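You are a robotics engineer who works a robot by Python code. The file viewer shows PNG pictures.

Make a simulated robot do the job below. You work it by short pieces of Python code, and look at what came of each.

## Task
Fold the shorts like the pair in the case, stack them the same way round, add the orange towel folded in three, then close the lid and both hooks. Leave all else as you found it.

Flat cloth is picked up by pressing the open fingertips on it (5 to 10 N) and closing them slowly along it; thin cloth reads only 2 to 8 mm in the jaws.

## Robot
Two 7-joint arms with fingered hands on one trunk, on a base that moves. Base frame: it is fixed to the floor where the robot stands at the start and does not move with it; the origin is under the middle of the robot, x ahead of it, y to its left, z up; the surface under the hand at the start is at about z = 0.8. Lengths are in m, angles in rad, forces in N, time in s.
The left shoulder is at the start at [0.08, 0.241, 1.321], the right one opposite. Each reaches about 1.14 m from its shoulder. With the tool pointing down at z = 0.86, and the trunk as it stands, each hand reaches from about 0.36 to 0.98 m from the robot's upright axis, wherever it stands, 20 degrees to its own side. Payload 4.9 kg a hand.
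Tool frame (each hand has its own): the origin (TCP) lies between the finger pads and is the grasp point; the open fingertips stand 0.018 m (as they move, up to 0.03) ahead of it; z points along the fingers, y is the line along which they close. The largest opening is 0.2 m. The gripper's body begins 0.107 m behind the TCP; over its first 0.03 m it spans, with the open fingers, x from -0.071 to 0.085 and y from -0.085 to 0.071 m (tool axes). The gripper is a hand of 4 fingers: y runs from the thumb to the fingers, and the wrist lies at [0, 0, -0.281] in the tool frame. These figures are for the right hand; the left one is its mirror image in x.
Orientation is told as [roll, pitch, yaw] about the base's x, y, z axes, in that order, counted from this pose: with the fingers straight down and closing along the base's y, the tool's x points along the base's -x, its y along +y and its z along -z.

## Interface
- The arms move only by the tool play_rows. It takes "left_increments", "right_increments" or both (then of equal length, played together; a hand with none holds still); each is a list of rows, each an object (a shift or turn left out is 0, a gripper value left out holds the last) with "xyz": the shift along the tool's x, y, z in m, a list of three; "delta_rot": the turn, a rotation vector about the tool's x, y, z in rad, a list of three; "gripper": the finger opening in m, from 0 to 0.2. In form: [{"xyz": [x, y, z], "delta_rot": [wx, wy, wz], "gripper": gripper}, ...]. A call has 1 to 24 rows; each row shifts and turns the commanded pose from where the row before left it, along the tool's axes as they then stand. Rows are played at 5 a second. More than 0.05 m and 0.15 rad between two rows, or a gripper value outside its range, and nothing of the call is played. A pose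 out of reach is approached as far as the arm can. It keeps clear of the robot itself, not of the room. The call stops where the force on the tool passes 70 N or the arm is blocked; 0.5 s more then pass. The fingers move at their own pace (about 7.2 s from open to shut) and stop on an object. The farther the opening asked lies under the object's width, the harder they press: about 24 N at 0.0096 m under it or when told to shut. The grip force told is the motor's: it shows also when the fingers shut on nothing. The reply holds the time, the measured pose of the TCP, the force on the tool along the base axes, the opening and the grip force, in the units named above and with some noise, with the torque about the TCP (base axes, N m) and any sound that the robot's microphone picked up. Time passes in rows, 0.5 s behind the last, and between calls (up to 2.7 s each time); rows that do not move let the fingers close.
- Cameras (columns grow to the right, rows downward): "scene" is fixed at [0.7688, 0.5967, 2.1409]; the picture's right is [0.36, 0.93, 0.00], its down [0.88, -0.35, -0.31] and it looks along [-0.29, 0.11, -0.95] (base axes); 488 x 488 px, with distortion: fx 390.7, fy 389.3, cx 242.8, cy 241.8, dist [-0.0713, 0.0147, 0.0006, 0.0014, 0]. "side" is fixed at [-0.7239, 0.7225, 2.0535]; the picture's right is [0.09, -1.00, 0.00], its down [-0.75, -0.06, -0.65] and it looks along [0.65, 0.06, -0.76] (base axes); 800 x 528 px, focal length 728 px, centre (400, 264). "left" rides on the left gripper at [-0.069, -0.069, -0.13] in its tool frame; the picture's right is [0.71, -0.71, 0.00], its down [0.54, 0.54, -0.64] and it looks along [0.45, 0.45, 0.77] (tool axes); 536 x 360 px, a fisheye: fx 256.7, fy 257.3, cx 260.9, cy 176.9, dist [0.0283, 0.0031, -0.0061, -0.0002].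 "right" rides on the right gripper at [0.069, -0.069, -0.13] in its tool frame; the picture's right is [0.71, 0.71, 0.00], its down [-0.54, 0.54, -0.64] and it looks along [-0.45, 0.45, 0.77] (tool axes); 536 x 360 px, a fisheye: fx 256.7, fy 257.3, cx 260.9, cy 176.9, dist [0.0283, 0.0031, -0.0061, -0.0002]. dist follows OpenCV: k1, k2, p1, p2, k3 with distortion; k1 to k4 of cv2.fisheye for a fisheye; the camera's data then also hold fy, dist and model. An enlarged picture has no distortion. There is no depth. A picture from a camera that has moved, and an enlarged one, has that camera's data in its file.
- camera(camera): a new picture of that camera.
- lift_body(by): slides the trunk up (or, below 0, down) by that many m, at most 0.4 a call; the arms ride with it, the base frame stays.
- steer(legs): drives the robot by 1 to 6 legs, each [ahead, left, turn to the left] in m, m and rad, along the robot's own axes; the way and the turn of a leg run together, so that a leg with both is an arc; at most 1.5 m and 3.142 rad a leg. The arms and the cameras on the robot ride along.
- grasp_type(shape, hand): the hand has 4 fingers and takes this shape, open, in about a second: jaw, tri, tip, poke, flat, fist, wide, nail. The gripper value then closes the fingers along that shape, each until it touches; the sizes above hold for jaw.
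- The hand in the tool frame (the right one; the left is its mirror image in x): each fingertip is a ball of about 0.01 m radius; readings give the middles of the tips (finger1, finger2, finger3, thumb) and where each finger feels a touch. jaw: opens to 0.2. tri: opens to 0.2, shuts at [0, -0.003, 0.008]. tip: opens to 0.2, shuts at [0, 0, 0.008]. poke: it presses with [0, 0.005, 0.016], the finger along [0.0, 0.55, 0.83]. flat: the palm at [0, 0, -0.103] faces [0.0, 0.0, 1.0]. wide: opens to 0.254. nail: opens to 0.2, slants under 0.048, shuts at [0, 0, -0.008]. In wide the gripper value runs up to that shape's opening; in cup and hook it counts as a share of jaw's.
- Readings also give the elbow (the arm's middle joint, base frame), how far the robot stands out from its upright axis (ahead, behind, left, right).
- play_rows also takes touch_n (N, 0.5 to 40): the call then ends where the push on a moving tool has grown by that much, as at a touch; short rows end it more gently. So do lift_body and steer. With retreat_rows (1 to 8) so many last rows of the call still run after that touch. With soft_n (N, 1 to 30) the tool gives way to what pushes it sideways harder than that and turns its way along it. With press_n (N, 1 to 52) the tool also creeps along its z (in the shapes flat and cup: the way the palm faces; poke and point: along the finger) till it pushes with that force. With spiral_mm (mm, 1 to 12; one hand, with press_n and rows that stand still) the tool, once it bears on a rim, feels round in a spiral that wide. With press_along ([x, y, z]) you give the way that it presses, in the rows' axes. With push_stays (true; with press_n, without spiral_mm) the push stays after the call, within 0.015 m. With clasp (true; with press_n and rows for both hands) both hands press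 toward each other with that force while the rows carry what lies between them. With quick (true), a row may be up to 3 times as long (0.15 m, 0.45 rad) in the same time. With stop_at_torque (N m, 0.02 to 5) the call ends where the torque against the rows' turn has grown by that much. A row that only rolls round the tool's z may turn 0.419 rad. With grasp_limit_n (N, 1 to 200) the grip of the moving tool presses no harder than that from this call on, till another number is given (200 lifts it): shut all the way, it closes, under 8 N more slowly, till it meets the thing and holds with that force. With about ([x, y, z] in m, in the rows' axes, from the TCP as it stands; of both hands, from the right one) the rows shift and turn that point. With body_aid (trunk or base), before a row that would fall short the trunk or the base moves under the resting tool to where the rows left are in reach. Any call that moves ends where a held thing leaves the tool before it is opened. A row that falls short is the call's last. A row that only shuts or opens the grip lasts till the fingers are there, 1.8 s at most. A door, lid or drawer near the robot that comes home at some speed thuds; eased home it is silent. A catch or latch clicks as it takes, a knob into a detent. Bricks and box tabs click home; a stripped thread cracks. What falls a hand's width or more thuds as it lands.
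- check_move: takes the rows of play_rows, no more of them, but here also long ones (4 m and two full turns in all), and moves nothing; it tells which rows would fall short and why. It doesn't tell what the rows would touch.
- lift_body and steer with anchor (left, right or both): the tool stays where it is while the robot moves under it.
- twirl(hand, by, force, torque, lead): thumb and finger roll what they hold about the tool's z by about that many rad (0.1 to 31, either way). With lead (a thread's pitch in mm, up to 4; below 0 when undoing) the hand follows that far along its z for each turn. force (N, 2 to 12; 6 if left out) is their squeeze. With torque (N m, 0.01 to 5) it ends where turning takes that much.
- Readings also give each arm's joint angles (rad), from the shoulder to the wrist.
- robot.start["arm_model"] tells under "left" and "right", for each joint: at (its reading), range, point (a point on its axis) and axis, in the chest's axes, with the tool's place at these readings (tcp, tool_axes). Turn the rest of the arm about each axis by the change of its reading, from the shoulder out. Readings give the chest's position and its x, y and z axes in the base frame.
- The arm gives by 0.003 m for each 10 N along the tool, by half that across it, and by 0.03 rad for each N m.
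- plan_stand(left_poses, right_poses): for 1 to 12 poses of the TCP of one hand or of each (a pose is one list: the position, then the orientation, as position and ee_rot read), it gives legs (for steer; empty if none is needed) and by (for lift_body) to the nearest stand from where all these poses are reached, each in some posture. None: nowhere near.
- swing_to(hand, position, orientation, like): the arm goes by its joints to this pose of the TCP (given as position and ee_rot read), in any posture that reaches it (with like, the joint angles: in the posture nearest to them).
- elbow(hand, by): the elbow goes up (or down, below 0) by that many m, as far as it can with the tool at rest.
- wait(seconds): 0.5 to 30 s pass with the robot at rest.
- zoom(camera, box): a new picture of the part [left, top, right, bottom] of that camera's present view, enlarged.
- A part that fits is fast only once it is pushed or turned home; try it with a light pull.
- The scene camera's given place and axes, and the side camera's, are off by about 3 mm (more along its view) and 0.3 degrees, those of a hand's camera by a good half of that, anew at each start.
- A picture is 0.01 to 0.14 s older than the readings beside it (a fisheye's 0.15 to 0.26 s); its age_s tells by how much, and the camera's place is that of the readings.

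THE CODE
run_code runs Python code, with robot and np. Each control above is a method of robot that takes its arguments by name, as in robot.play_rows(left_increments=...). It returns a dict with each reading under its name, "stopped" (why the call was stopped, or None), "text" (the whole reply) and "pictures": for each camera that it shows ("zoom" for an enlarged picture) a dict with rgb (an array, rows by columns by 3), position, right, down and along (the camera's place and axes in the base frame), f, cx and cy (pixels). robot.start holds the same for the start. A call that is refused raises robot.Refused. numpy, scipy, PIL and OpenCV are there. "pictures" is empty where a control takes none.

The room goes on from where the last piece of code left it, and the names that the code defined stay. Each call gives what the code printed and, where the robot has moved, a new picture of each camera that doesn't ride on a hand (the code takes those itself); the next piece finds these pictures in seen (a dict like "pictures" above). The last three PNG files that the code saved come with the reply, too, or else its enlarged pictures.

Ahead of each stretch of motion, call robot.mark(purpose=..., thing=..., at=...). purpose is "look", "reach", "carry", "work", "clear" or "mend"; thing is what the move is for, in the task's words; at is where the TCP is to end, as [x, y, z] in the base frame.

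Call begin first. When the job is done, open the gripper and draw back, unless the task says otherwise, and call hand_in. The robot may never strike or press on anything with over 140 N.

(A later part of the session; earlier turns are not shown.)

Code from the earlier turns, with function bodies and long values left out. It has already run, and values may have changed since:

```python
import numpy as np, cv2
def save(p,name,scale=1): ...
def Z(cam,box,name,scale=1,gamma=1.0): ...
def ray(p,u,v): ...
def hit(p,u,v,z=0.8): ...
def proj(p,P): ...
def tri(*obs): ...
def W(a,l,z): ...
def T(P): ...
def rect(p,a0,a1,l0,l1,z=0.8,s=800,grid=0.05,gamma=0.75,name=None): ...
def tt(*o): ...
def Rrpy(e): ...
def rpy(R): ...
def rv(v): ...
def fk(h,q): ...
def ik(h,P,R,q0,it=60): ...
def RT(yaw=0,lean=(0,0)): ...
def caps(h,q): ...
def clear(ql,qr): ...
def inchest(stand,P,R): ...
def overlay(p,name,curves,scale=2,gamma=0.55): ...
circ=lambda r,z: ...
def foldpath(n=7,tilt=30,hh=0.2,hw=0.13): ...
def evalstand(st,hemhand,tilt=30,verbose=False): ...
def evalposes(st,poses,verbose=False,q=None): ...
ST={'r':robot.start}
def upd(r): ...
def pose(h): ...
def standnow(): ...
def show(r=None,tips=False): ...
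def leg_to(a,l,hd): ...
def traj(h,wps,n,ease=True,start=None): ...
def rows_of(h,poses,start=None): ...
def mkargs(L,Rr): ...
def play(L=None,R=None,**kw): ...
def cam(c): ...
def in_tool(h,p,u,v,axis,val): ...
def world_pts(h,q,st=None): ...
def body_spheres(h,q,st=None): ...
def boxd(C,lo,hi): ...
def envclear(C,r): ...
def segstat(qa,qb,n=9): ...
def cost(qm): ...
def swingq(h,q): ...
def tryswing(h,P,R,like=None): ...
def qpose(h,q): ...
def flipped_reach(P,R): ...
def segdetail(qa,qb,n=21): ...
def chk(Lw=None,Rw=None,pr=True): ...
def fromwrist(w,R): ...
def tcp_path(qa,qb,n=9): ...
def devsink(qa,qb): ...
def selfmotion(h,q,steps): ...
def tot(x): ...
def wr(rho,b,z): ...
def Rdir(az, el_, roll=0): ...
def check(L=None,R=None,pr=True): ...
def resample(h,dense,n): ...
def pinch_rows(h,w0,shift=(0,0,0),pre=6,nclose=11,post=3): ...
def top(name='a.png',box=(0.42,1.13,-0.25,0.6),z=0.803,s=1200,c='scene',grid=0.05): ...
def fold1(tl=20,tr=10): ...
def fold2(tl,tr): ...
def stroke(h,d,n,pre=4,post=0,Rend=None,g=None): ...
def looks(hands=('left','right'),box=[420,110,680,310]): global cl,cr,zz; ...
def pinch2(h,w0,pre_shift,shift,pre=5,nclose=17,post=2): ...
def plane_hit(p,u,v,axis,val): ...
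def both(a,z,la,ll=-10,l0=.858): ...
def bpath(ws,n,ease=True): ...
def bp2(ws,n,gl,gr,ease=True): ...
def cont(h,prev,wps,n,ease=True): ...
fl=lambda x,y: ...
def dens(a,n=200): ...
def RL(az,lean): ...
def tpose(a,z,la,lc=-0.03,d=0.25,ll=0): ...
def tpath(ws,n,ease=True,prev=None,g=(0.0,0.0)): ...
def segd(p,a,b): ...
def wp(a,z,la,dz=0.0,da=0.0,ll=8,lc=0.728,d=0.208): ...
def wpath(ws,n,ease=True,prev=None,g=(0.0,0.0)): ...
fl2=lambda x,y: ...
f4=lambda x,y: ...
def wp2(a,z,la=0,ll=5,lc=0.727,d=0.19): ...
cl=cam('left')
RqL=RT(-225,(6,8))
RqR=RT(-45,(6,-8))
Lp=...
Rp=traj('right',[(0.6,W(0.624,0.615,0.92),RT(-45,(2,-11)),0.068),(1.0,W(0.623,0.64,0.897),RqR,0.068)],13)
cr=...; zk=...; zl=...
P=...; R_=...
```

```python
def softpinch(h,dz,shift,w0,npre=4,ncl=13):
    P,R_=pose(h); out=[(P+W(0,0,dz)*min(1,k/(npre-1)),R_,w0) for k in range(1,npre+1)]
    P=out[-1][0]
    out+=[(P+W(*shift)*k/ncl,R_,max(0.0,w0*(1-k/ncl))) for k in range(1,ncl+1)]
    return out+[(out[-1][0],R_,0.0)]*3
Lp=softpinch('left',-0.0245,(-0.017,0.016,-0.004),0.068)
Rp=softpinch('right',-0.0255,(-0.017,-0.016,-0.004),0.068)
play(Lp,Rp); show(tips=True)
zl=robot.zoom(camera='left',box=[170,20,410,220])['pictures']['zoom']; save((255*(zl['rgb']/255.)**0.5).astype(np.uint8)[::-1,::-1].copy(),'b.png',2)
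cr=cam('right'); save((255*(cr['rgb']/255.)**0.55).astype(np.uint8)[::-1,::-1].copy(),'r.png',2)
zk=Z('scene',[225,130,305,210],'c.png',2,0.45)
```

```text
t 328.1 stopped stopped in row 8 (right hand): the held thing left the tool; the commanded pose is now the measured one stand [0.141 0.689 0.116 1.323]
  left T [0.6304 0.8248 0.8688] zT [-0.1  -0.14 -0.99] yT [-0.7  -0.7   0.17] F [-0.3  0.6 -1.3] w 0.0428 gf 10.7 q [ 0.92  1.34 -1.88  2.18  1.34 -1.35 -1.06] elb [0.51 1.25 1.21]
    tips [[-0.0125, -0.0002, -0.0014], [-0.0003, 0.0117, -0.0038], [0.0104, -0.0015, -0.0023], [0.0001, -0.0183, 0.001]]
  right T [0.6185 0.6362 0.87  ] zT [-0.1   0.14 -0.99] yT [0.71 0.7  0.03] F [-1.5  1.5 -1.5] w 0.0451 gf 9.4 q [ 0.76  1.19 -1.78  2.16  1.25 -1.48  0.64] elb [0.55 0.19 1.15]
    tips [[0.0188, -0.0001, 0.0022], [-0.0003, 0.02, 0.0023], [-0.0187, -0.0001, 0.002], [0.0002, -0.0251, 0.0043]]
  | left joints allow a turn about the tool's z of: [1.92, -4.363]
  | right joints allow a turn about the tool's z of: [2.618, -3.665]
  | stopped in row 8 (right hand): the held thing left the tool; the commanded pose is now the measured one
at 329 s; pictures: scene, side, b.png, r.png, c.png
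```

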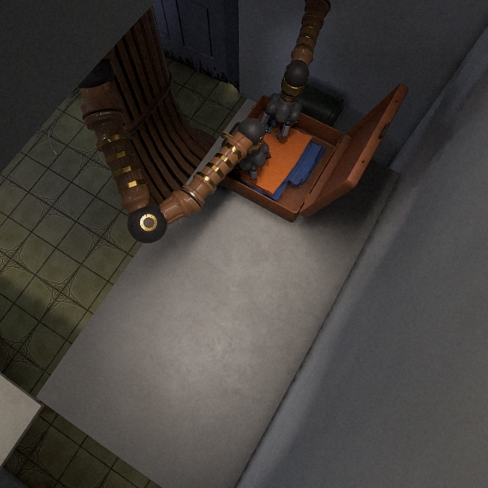

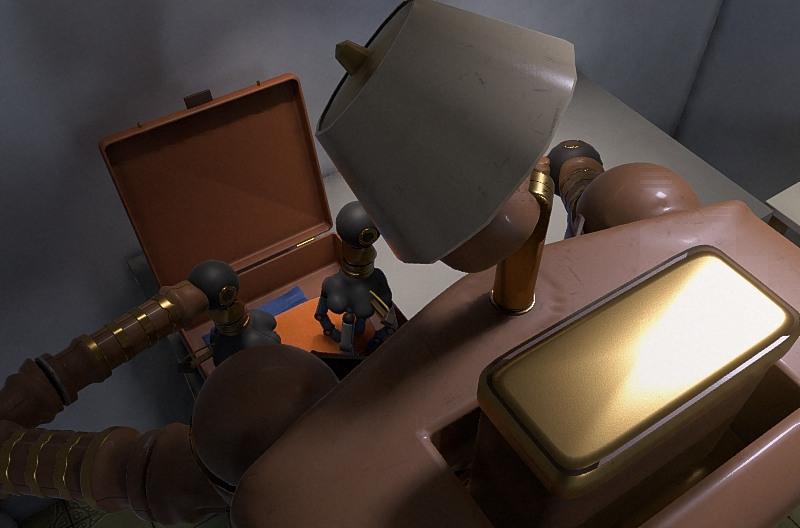

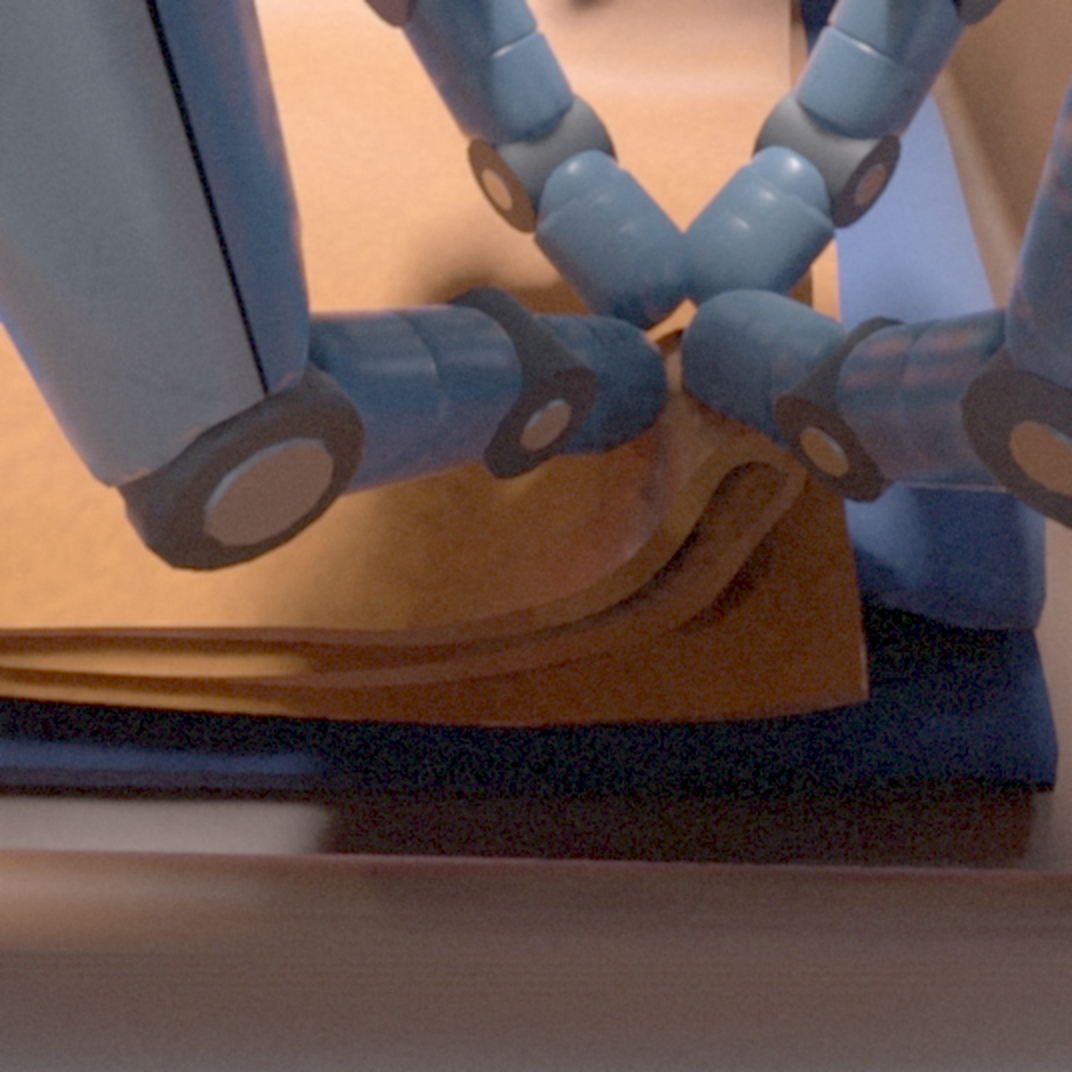

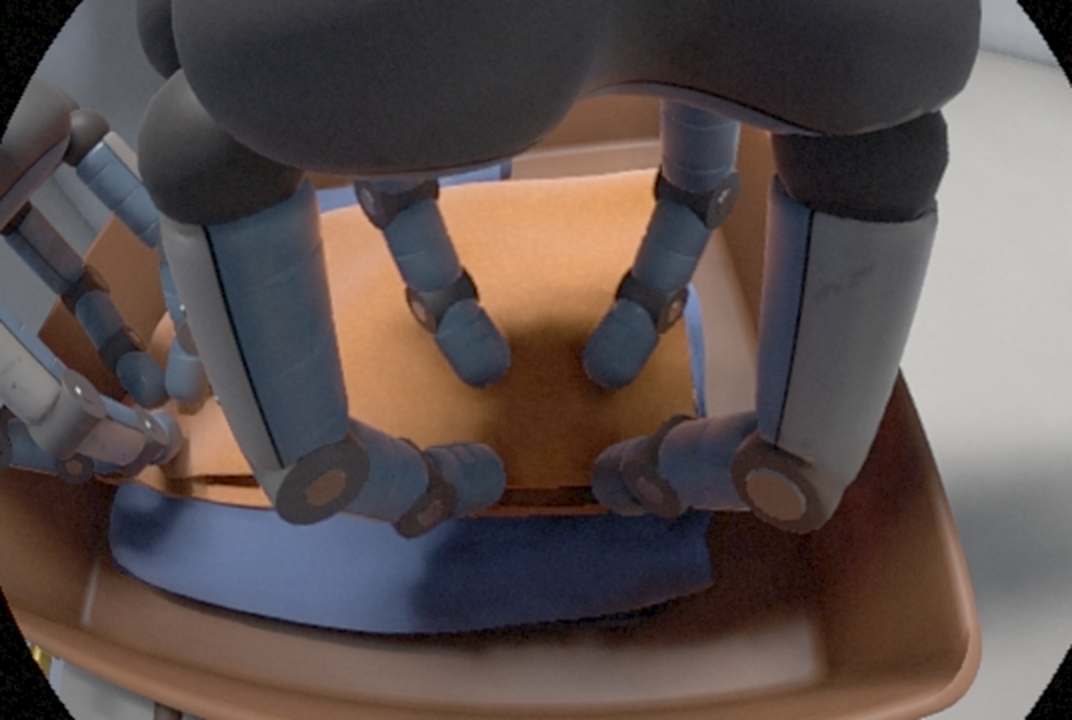

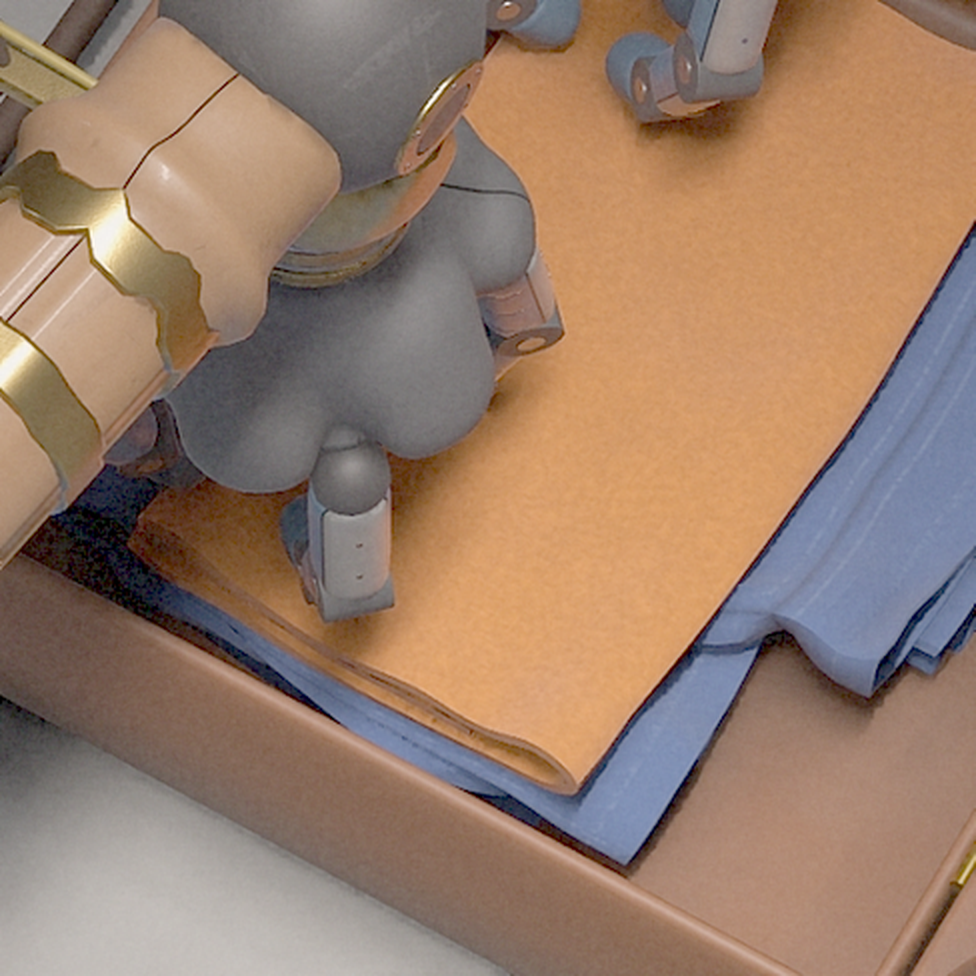

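```python
r=robot.camera(camera='right'); print({k:v for k,v in r.items() if k not in('pictures',)}['text'][:1500])
cr=r['pictures']['right']; save((255*(cr['rgb']/255.)**0.55).astype(np.uint8)[::-1,::-1].copy(),'r.png',2)
zl=robot.zoom(camera='left',box=[190,60,350,200])['pictures']['zoom']; save((255*(zl['rgb']/255.)**0.5).astype(np.uint8)[::-1,::-1].copy(),'b.png',2)
zk=Z('scene',[230,140,285,195],'c.png',2,0.45)
```

```text
taken
at 329 s; pictures: r.png, b.png, c.png
```

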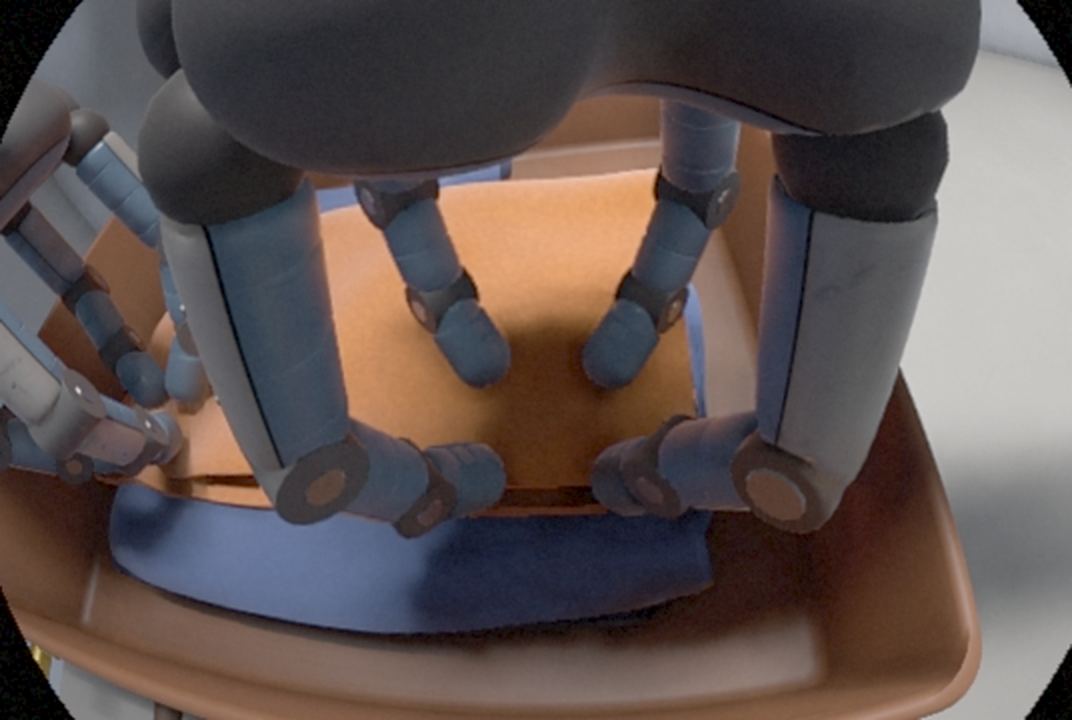

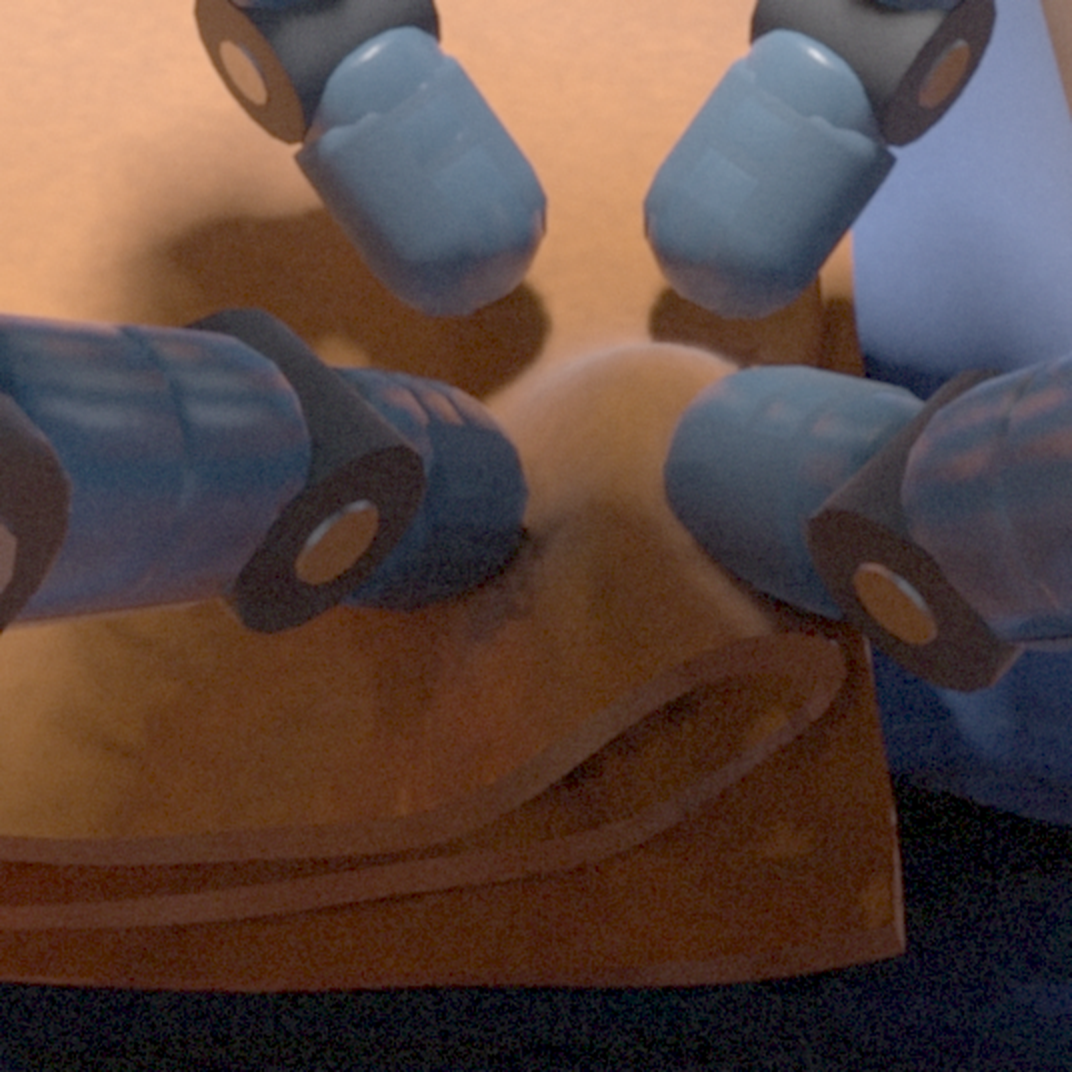

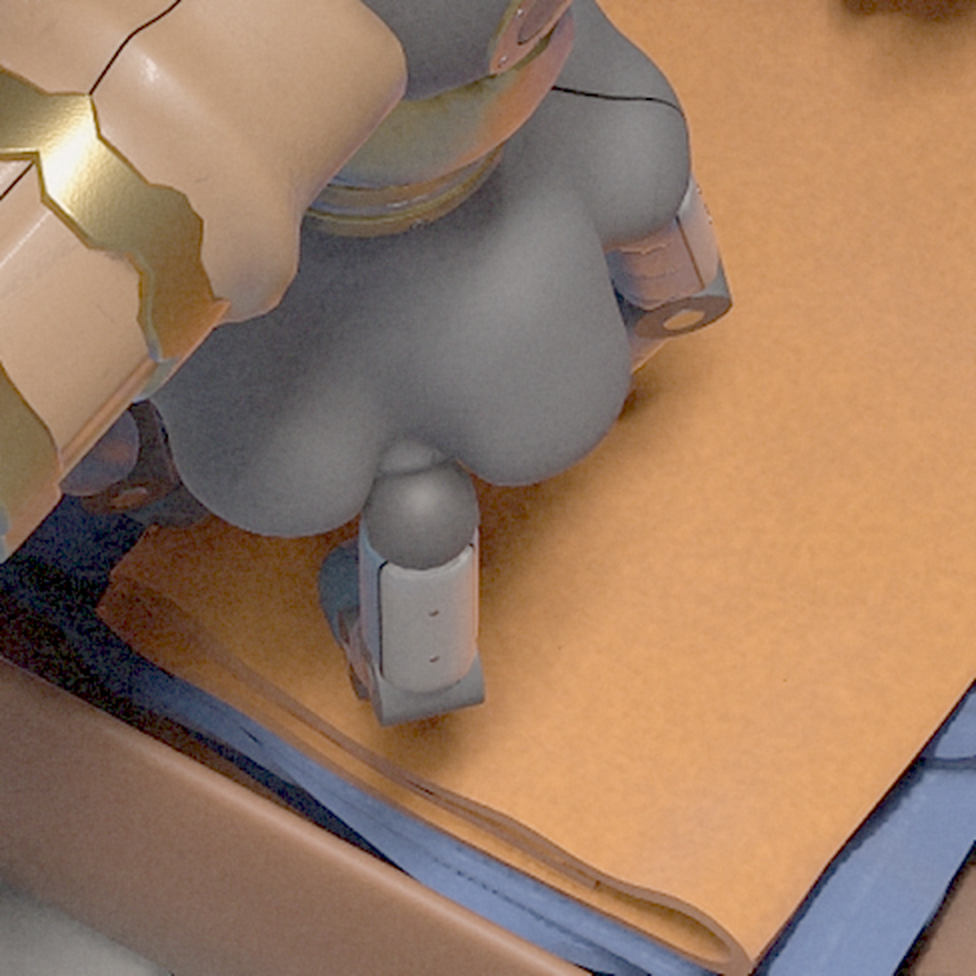

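```python
def sp2(h,d0,d1,lat):
    P,R_=pose(h); out=[(P+W(0,0,-d0)*min(1,k/2),R_,None) for k in (1,2,3)]
    P=out[-1][0]
    out+=[(P+W(-0.007*min(1,k/6),lat*min(1,k/6),-d1*min(1,k/5)),R_,0.0) for k in range(1,12)]
    return out
Lp=sp2('left',0.002,0.007,0.007);Rp=sp2('right',0.004,0.007,-0.007)
play(Lp,Rp); show(tips=True)
zl=robot.zoom(camera='left',box=[190,60,350,200])['pictures']['zoom']; save((255*(zl['rgb']/255.)**0.5).astype(np.uint8)[::-1,::-1].copy(),'b.png',2)
cr=cam('right'); save((255*(cr['rgb']/255.)**0.55).astype(np.uint8)[::-1,::-1].copy(),'r.png',2)
zk=Z('scene',[230,140,295,205],'c.png',2,0.45)
```

```text
t 331.9 stopped None stand [0.141 0.689 0.116 1.323]
  left T [0.6231 0.8316 0.8607] zT [-0.1  -0.14 -0.99] yT [-0.7  -0.7   0.17] F [-0.2 -3.5  1.5] w 0.0291 gf 23.9 q [ 0.94  1.33 -1.9   2.19  1.32 -1.34 -1.07] elb [0.5  1.25 1.2 ]
    tips [[-0.0163, 0.0022, 0.0032], [0.0018, 0.0112, 0.0016], [0.0061, -0.001, -0.0022], [-0.0002, -0.0155, 0.0027]]
  right T [0.6113 0.6295 0.8604] zT [-0.1   0.14 -0.99] yT [0.71 0.7  0.03] F [0.7 0.7 5.9] w 0.0008 gf 23.9 q [ 0.79  1.18 -1.81  2.17  1.23 -1.48  0.64] elb [0.54 0.19 1.14]
    tips [[0.0099, 0.0002, 0.0083], [-0.0008, 0.0118, 0.0091], [-0.0102, 0.0018, 0.0056], [0.0, -0.0086, 0.0081]]
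  | left_mean force: [1.99, -2.79, 1.49]
  | right_mean force: [0.69, 1.13, 5.78]
  | left joints allow a turn about the tool's z of: [1.92, -4.363]
  | right joints allow a turn about the tool's z of: [2.618, -3.665]
at 333 s; pictures: scene, side, b.png, r.png, c.png
```

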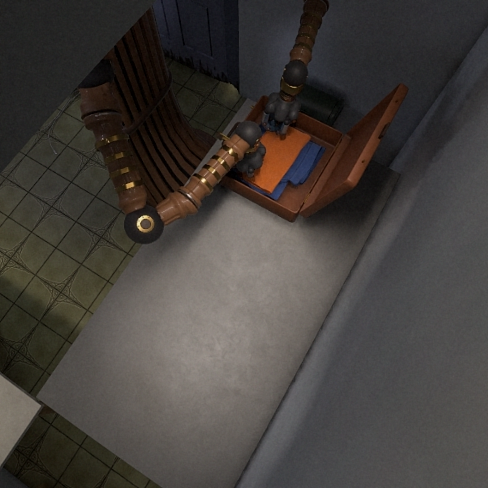

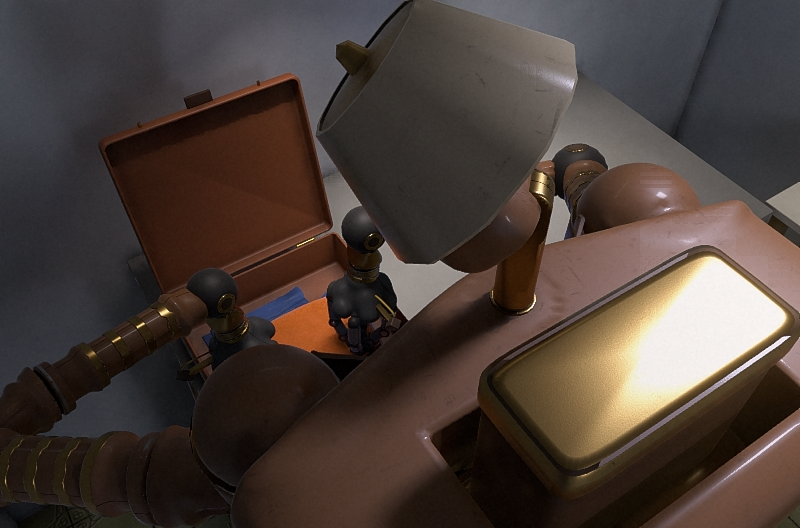

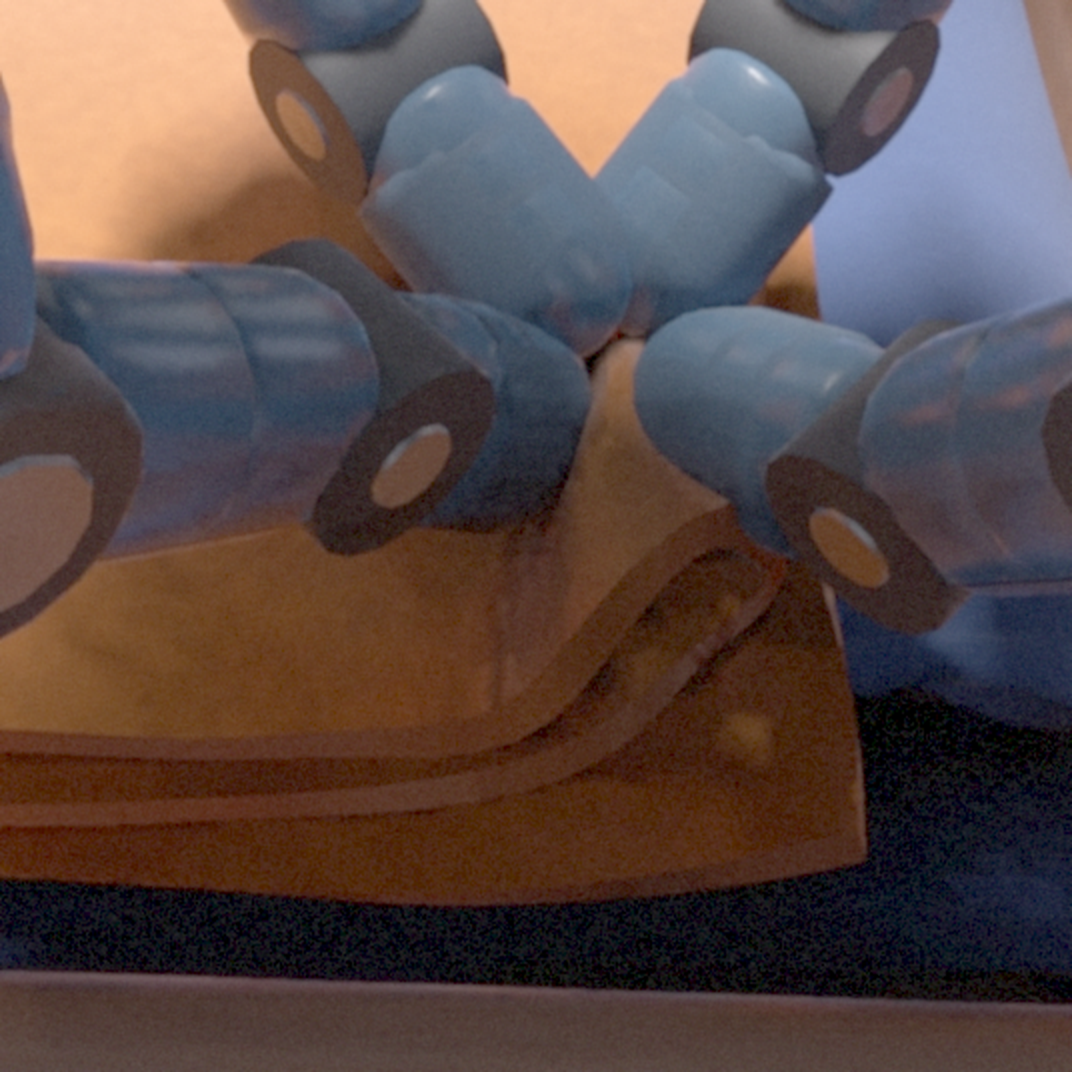

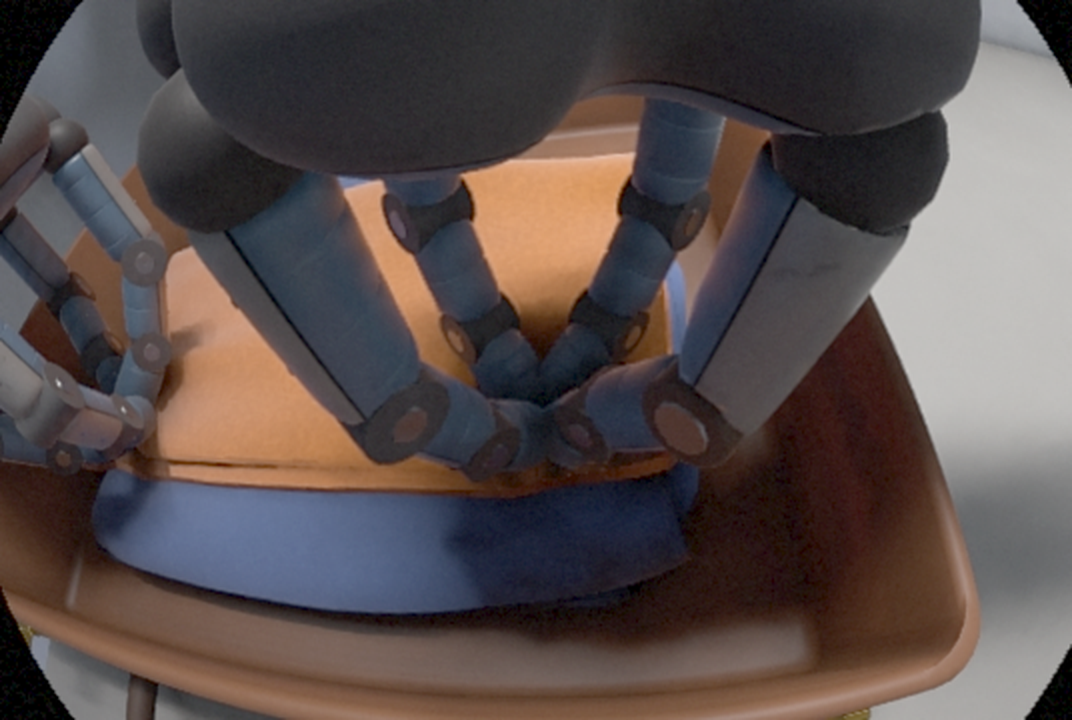

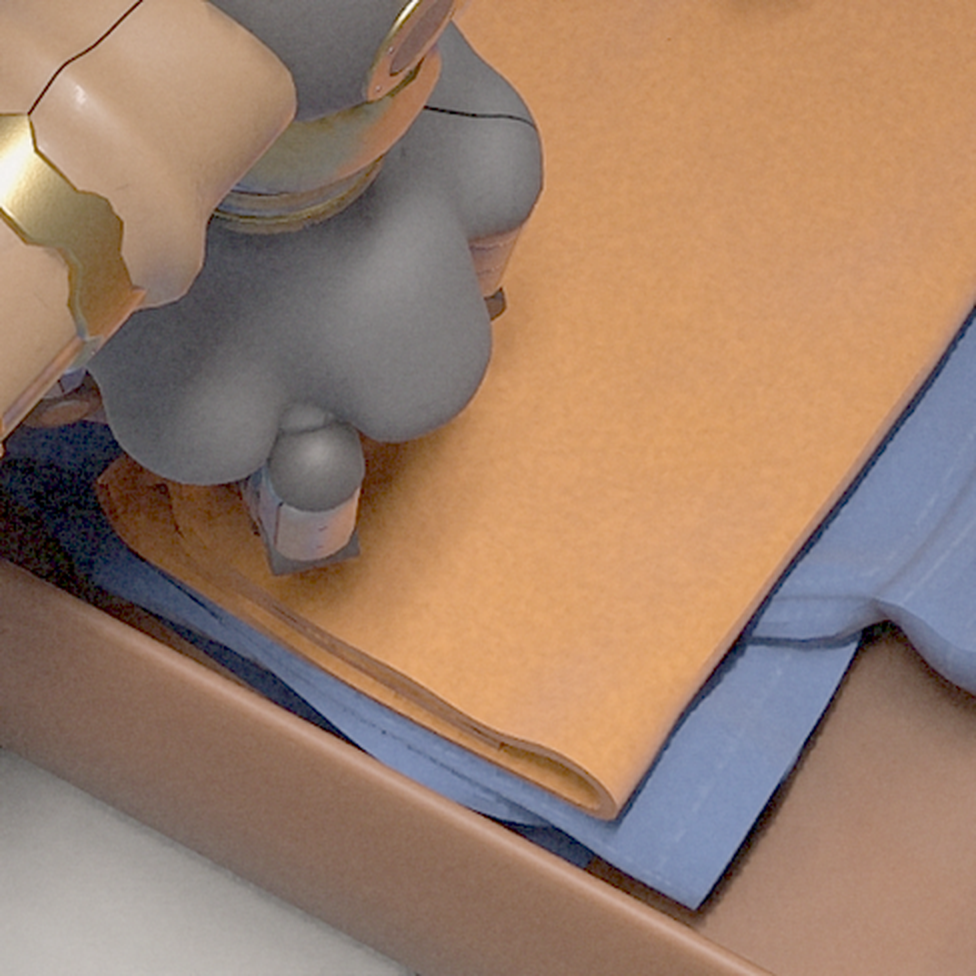

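```python
Rp=traj('right',[(0.3,W(0.611,0.63,0.885),RT(-45,(4,-8)),0.06),(1.0,W(0.612,0.638,0.895),RT(-45,(-3,-8)),0.06)],11,ease=False)
Lp=traj('left',[(0.3,W(0.6232,0.8316,0.862),RqL,0.0),(1.0,W(0.628,0.83,0.905),RT(-225,(0,10)),0.0)],11,ease=False)
play(Lp,Rp); show(tips=True)
zl=robot.zoom(camera='left',box=[170,20,410,220])['pictures']['zoom']; save((255*(zl['rgb']/255.)**0.5).astype(np.uint8)[::-1,::-1].copy(),'b.png',2)
cr=cam('right'); save((255*(cr['rgb']/255.)**0.55).astype(np.uint8)[::-1,::-1].copy(),'r.png',2)
zk=Z('scene',[225,120,315,210],'c.png',2,0.45)
```

```text
t 337.9 stopped None stand [0.141 0.689 0.116 1.323]
  left T [0.6282 0.8308 0.904 ] zT [-0.01 -0.17 -0.99] yT [-0.71 -0.7   0.12] F [-0.9 -1.8 -2.5] w 0.0223 gf 23.8 q [ 0.98  1.37 -1.84  2.29  1.28 -1.34 -1.02] elb [0.49 1.27 1.22]
    tips [[-0.0147, 0.0012, 0.0039], [0.0026, 0.0099, 0.0029], [0.0053, -0.0013, -0.001], [-0.0001, -0.0132, 0.0045]]
  right T [0.6109 0.6373 0.8932] zT [ 0.05  0.14 -0.99] yT [0.7  0.7  0.14] F [-1.7  0.2 -2.2] w 0.0604 gf 0.1 q [ 0.78  1.22 -1.8   2.3   1.1  -1.5   0.77] elb [0.55 0.19 1.16]
    tips [[0.0401, 0.0002, 0.0078], [0.0001, 0.0404, 0.0081], [-0.0406, 0.0005, 0.0084], [-0.0001, -0.0405, 0.0081]]
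  | left joints allow a turn about the tool's z of: [2.094, -4.363]
  | right joints allow a turn about the tool's z of: [2.618, -4.363]
at 338 s; pictures: scene, side, b.png, r.png, c.png
```

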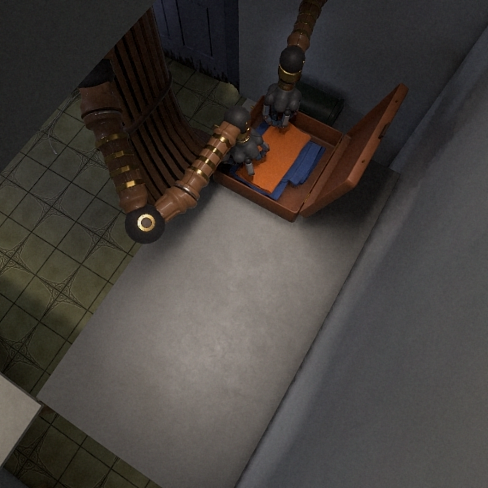

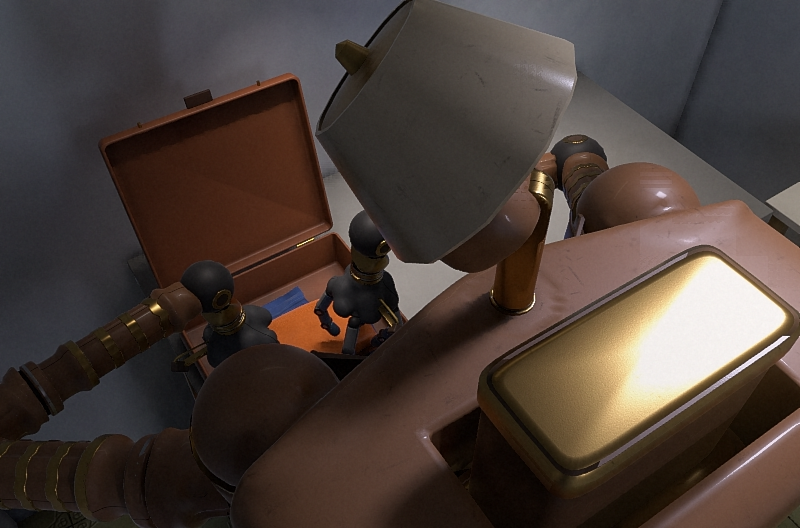

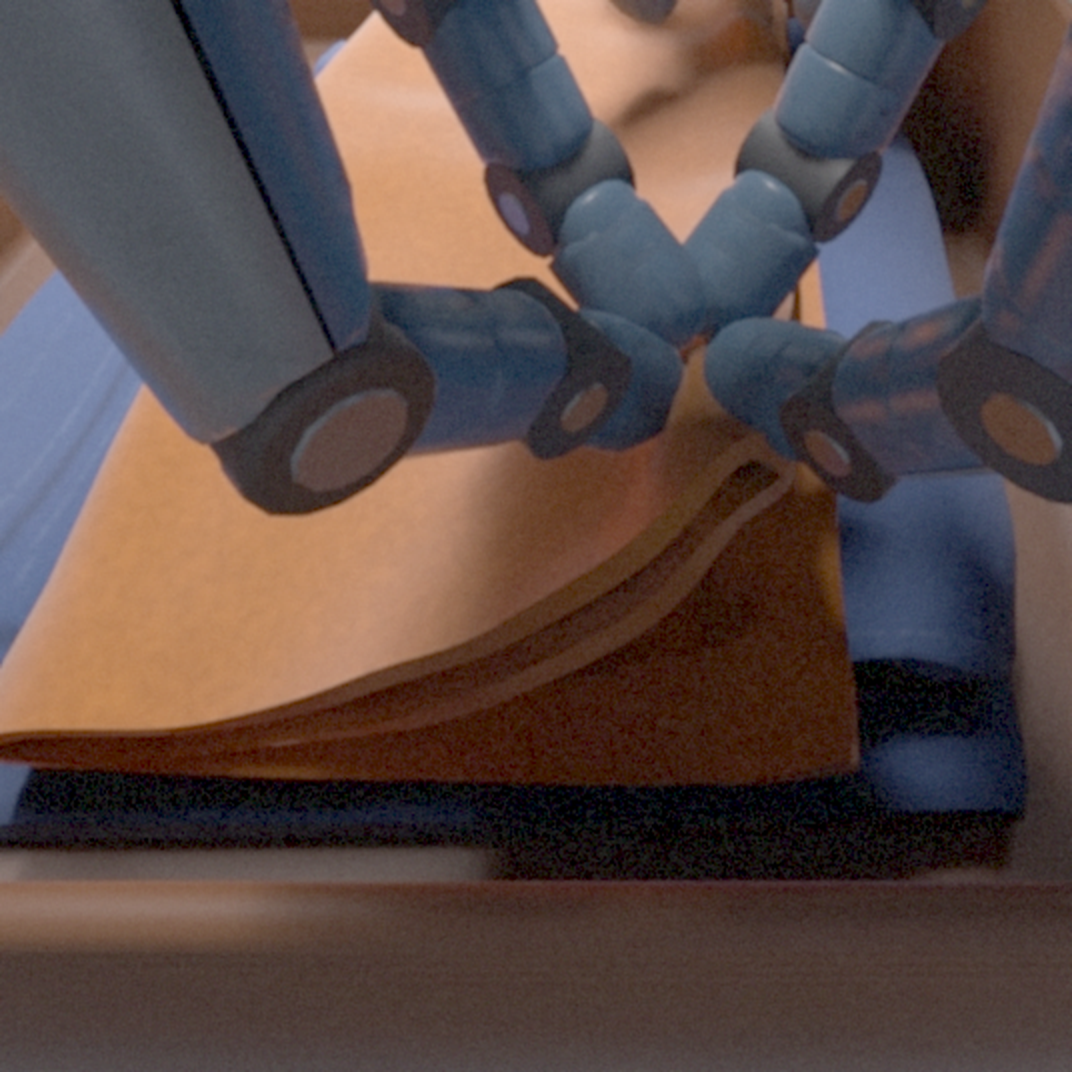

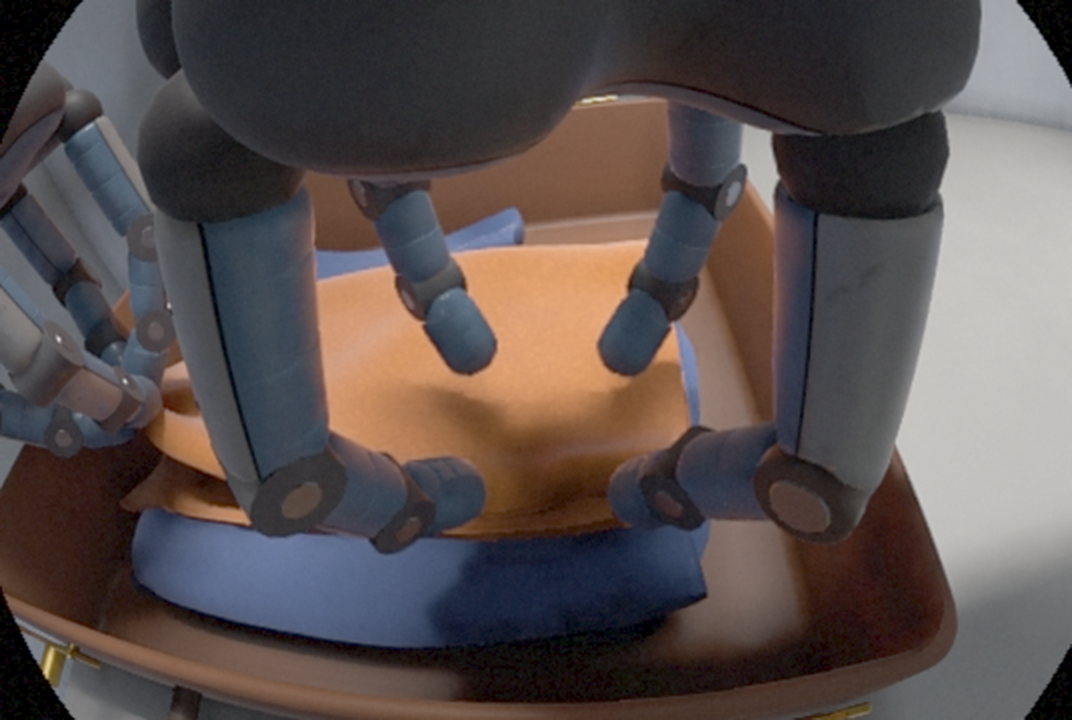

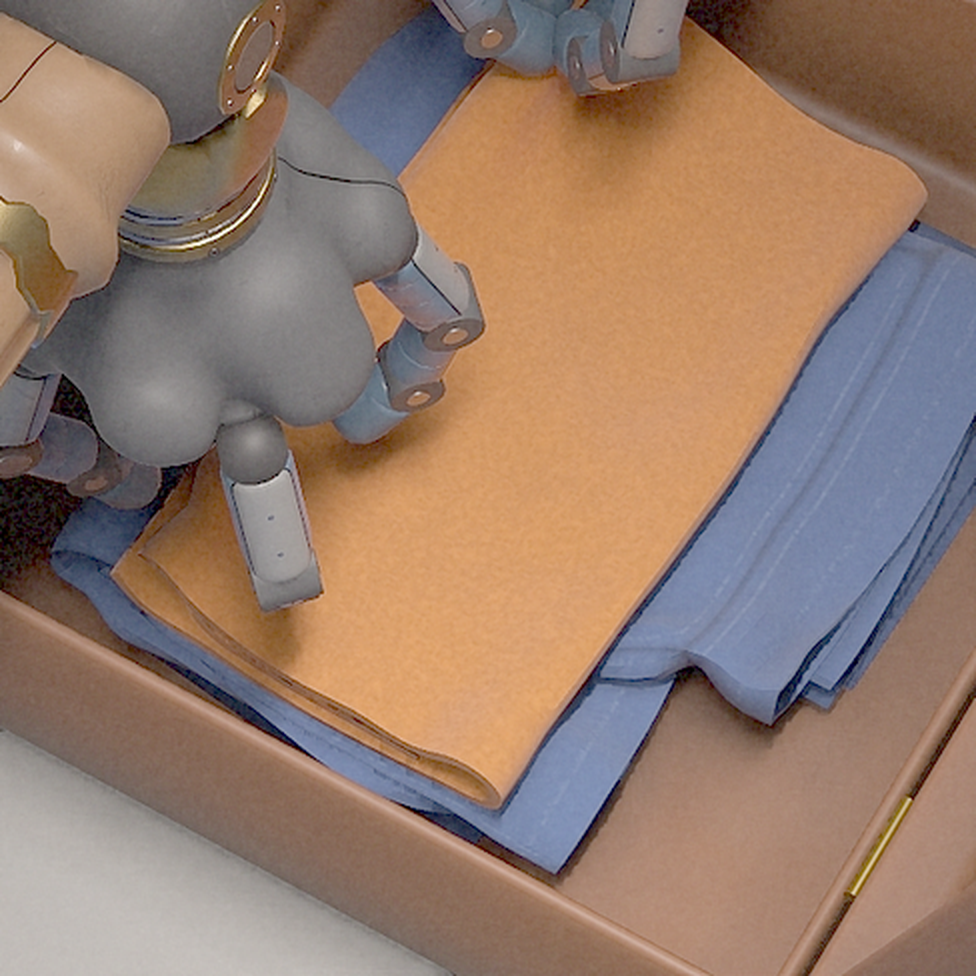

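```python
import inspect
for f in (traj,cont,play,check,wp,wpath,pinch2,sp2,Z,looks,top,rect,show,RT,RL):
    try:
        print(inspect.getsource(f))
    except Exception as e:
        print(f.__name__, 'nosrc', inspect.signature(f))
show(tips=True)
Z('scene',[220,95,345,220],'sc',2,1.0)
looks(['left','right'],None) if False else None
```

```text
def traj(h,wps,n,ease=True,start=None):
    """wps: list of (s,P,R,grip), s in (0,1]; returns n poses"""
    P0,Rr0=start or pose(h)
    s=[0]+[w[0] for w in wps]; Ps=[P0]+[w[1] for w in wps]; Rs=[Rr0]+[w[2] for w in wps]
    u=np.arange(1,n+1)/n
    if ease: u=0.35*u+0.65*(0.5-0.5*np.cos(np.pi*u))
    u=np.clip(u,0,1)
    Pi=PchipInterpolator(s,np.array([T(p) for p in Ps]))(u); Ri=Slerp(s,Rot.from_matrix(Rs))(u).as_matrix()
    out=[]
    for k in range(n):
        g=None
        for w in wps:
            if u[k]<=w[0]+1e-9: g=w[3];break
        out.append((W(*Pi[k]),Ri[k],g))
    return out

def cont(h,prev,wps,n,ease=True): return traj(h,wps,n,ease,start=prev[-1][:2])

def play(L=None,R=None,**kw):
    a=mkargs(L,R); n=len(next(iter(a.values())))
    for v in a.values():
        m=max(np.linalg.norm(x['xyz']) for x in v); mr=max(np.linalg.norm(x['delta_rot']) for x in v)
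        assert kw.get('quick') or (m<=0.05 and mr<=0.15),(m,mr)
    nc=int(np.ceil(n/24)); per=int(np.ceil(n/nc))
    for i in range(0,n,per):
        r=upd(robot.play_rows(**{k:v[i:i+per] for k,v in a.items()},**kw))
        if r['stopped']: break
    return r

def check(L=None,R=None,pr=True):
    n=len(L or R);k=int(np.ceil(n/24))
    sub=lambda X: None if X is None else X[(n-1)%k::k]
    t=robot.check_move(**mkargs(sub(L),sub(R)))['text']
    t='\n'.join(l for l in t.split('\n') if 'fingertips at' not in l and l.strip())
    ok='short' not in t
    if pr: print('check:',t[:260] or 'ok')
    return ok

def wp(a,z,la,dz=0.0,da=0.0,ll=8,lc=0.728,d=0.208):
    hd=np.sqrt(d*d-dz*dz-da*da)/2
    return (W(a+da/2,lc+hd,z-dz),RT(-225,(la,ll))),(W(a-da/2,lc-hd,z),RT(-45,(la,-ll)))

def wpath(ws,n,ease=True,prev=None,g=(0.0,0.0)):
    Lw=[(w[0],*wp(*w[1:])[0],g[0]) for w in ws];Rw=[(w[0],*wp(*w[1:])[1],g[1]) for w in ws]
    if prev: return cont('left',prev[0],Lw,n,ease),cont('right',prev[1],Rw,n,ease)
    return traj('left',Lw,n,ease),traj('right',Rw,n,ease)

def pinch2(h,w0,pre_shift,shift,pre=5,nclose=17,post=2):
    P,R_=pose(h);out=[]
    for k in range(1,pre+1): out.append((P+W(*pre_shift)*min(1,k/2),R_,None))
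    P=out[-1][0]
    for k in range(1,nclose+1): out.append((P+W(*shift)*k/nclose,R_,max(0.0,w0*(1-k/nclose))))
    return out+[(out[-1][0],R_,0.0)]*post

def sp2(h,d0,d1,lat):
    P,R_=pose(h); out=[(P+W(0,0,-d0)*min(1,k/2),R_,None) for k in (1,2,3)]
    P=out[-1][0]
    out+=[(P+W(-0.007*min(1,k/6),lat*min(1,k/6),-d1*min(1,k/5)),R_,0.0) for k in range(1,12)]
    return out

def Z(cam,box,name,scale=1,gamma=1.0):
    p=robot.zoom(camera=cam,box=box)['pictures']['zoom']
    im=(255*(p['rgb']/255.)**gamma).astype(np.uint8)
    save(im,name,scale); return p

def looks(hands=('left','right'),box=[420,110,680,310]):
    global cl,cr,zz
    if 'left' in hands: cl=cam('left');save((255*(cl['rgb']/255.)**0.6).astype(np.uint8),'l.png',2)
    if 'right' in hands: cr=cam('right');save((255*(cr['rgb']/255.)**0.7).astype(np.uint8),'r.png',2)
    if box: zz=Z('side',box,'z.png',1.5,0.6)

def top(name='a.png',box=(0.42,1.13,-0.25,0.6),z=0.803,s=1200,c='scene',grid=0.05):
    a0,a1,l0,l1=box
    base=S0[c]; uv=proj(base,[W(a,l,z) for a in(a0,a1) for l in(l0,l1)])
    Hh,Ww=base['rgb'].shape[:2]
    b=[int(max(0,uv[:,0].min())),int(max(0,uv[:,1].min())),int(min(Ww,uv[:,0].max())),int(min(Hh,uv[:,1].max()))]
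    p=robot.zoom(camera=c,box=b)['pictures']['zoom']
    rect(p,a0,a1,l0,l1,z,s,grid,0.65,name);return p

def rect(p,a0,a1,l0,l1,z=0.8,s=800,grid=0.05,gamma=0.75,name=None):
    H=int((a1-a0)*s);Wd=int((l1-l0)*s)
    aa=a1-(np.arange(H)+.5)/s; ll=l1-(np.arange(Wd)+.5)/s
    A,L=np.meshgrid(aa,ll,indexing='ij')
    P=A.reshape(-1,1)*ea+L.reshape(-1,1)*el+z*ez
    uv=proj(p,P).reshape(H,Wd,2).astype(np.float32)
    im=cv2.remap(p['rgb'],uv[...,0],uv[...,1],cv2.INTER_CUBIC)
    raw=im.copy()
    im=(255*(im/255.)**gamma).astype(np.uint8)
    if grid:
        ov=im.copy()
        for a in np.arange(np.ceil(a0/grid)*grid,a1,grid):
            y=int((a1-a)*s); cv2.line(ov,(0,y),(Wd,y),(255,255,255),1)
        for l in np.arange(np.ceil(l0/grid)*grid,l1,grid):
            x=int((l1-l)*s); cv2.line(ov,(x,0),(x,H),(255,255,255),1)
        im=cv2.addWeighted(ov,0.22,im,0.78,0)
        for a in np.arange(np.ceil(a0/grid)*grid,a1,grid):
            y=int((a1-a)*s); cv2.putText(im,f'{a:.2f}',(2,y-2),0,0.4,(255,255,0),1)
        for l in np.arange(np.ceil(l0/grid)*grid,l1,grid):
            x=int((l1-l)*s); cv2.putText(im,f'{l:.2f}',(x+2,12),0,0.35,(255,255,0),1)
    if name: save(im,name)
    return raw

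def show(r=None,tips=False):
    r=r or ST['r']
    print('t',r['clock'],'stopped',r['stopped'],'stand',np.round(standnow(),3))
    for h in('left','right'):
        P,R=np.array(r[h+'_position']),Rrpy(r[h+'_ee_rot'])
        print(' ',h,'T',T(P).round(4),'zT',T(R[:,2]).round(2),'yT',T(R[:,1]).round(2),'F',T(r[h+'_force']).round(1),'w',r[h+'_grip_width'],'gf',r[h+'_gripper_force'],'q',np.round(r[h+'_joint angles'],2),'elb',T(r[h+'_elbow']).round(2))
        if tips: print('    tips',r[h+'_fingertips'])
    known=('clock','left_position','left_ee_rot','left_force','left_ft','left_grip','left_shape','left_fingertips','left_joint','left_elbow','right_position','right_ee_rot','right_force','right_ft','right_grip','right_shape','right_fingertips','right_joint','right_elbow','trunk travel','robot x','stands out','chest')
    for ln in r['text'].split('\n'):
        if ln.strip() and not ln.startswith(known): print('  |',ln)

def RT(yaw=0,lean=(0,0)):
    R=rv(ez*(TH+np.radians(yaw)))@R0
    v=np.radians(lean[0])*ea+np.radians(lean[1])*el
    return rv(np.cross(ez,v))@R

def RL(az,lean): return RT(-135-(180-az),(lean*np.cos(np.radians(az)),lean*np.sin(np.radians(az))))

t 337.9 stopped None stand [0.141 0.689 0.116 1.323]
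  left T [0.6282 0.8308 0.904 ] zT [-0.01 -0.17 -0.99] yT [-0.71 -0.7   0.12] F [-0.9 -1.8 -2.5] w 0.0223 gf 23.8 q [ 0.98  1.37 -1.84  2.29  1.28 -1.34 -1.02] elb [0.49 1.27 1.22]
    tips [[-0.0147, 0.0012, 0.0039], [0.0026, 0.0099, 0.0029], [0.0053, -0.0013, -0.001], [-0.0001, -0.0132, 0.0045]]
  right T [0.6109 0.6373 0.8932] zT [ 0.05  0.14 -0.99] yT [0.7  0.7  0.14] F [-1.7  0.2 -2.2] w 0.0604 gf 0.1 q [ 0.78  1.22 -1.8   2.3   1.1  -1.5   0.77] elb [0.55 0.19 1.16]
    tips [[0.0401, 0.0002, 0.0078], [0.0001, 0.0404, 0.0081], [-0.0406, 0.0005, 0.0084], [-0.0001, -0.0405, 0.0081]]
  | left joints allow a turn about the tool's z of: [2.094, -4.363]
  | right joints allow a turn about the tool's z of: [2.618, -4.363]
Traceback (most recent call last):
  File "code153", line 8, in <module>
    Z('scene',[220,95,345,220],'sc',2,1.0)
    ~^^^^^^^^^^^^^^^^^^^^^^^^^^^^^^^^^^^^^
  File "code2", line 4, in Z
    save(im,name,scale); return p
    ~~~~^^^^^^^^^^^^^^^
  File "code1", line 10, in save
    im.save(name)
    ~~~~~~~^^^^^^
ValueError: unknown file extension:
at 338 s; pictures: 585_zoom.png
```

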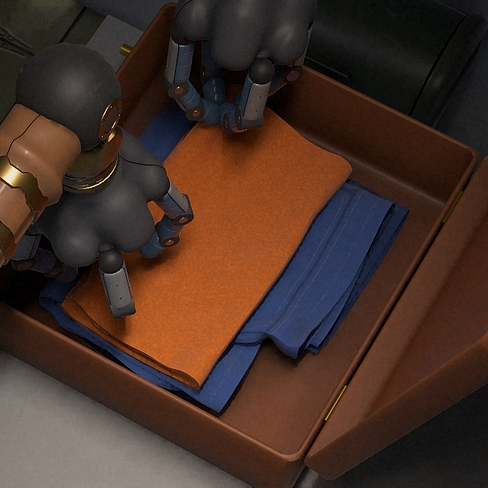

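```python
zs=Z('scene',[220,95,345,220],'sc.png',2,0.8)
looks(('left','right'),None)
```

```text
at 338 s; pictures: sc.png, l.png, r.png
```

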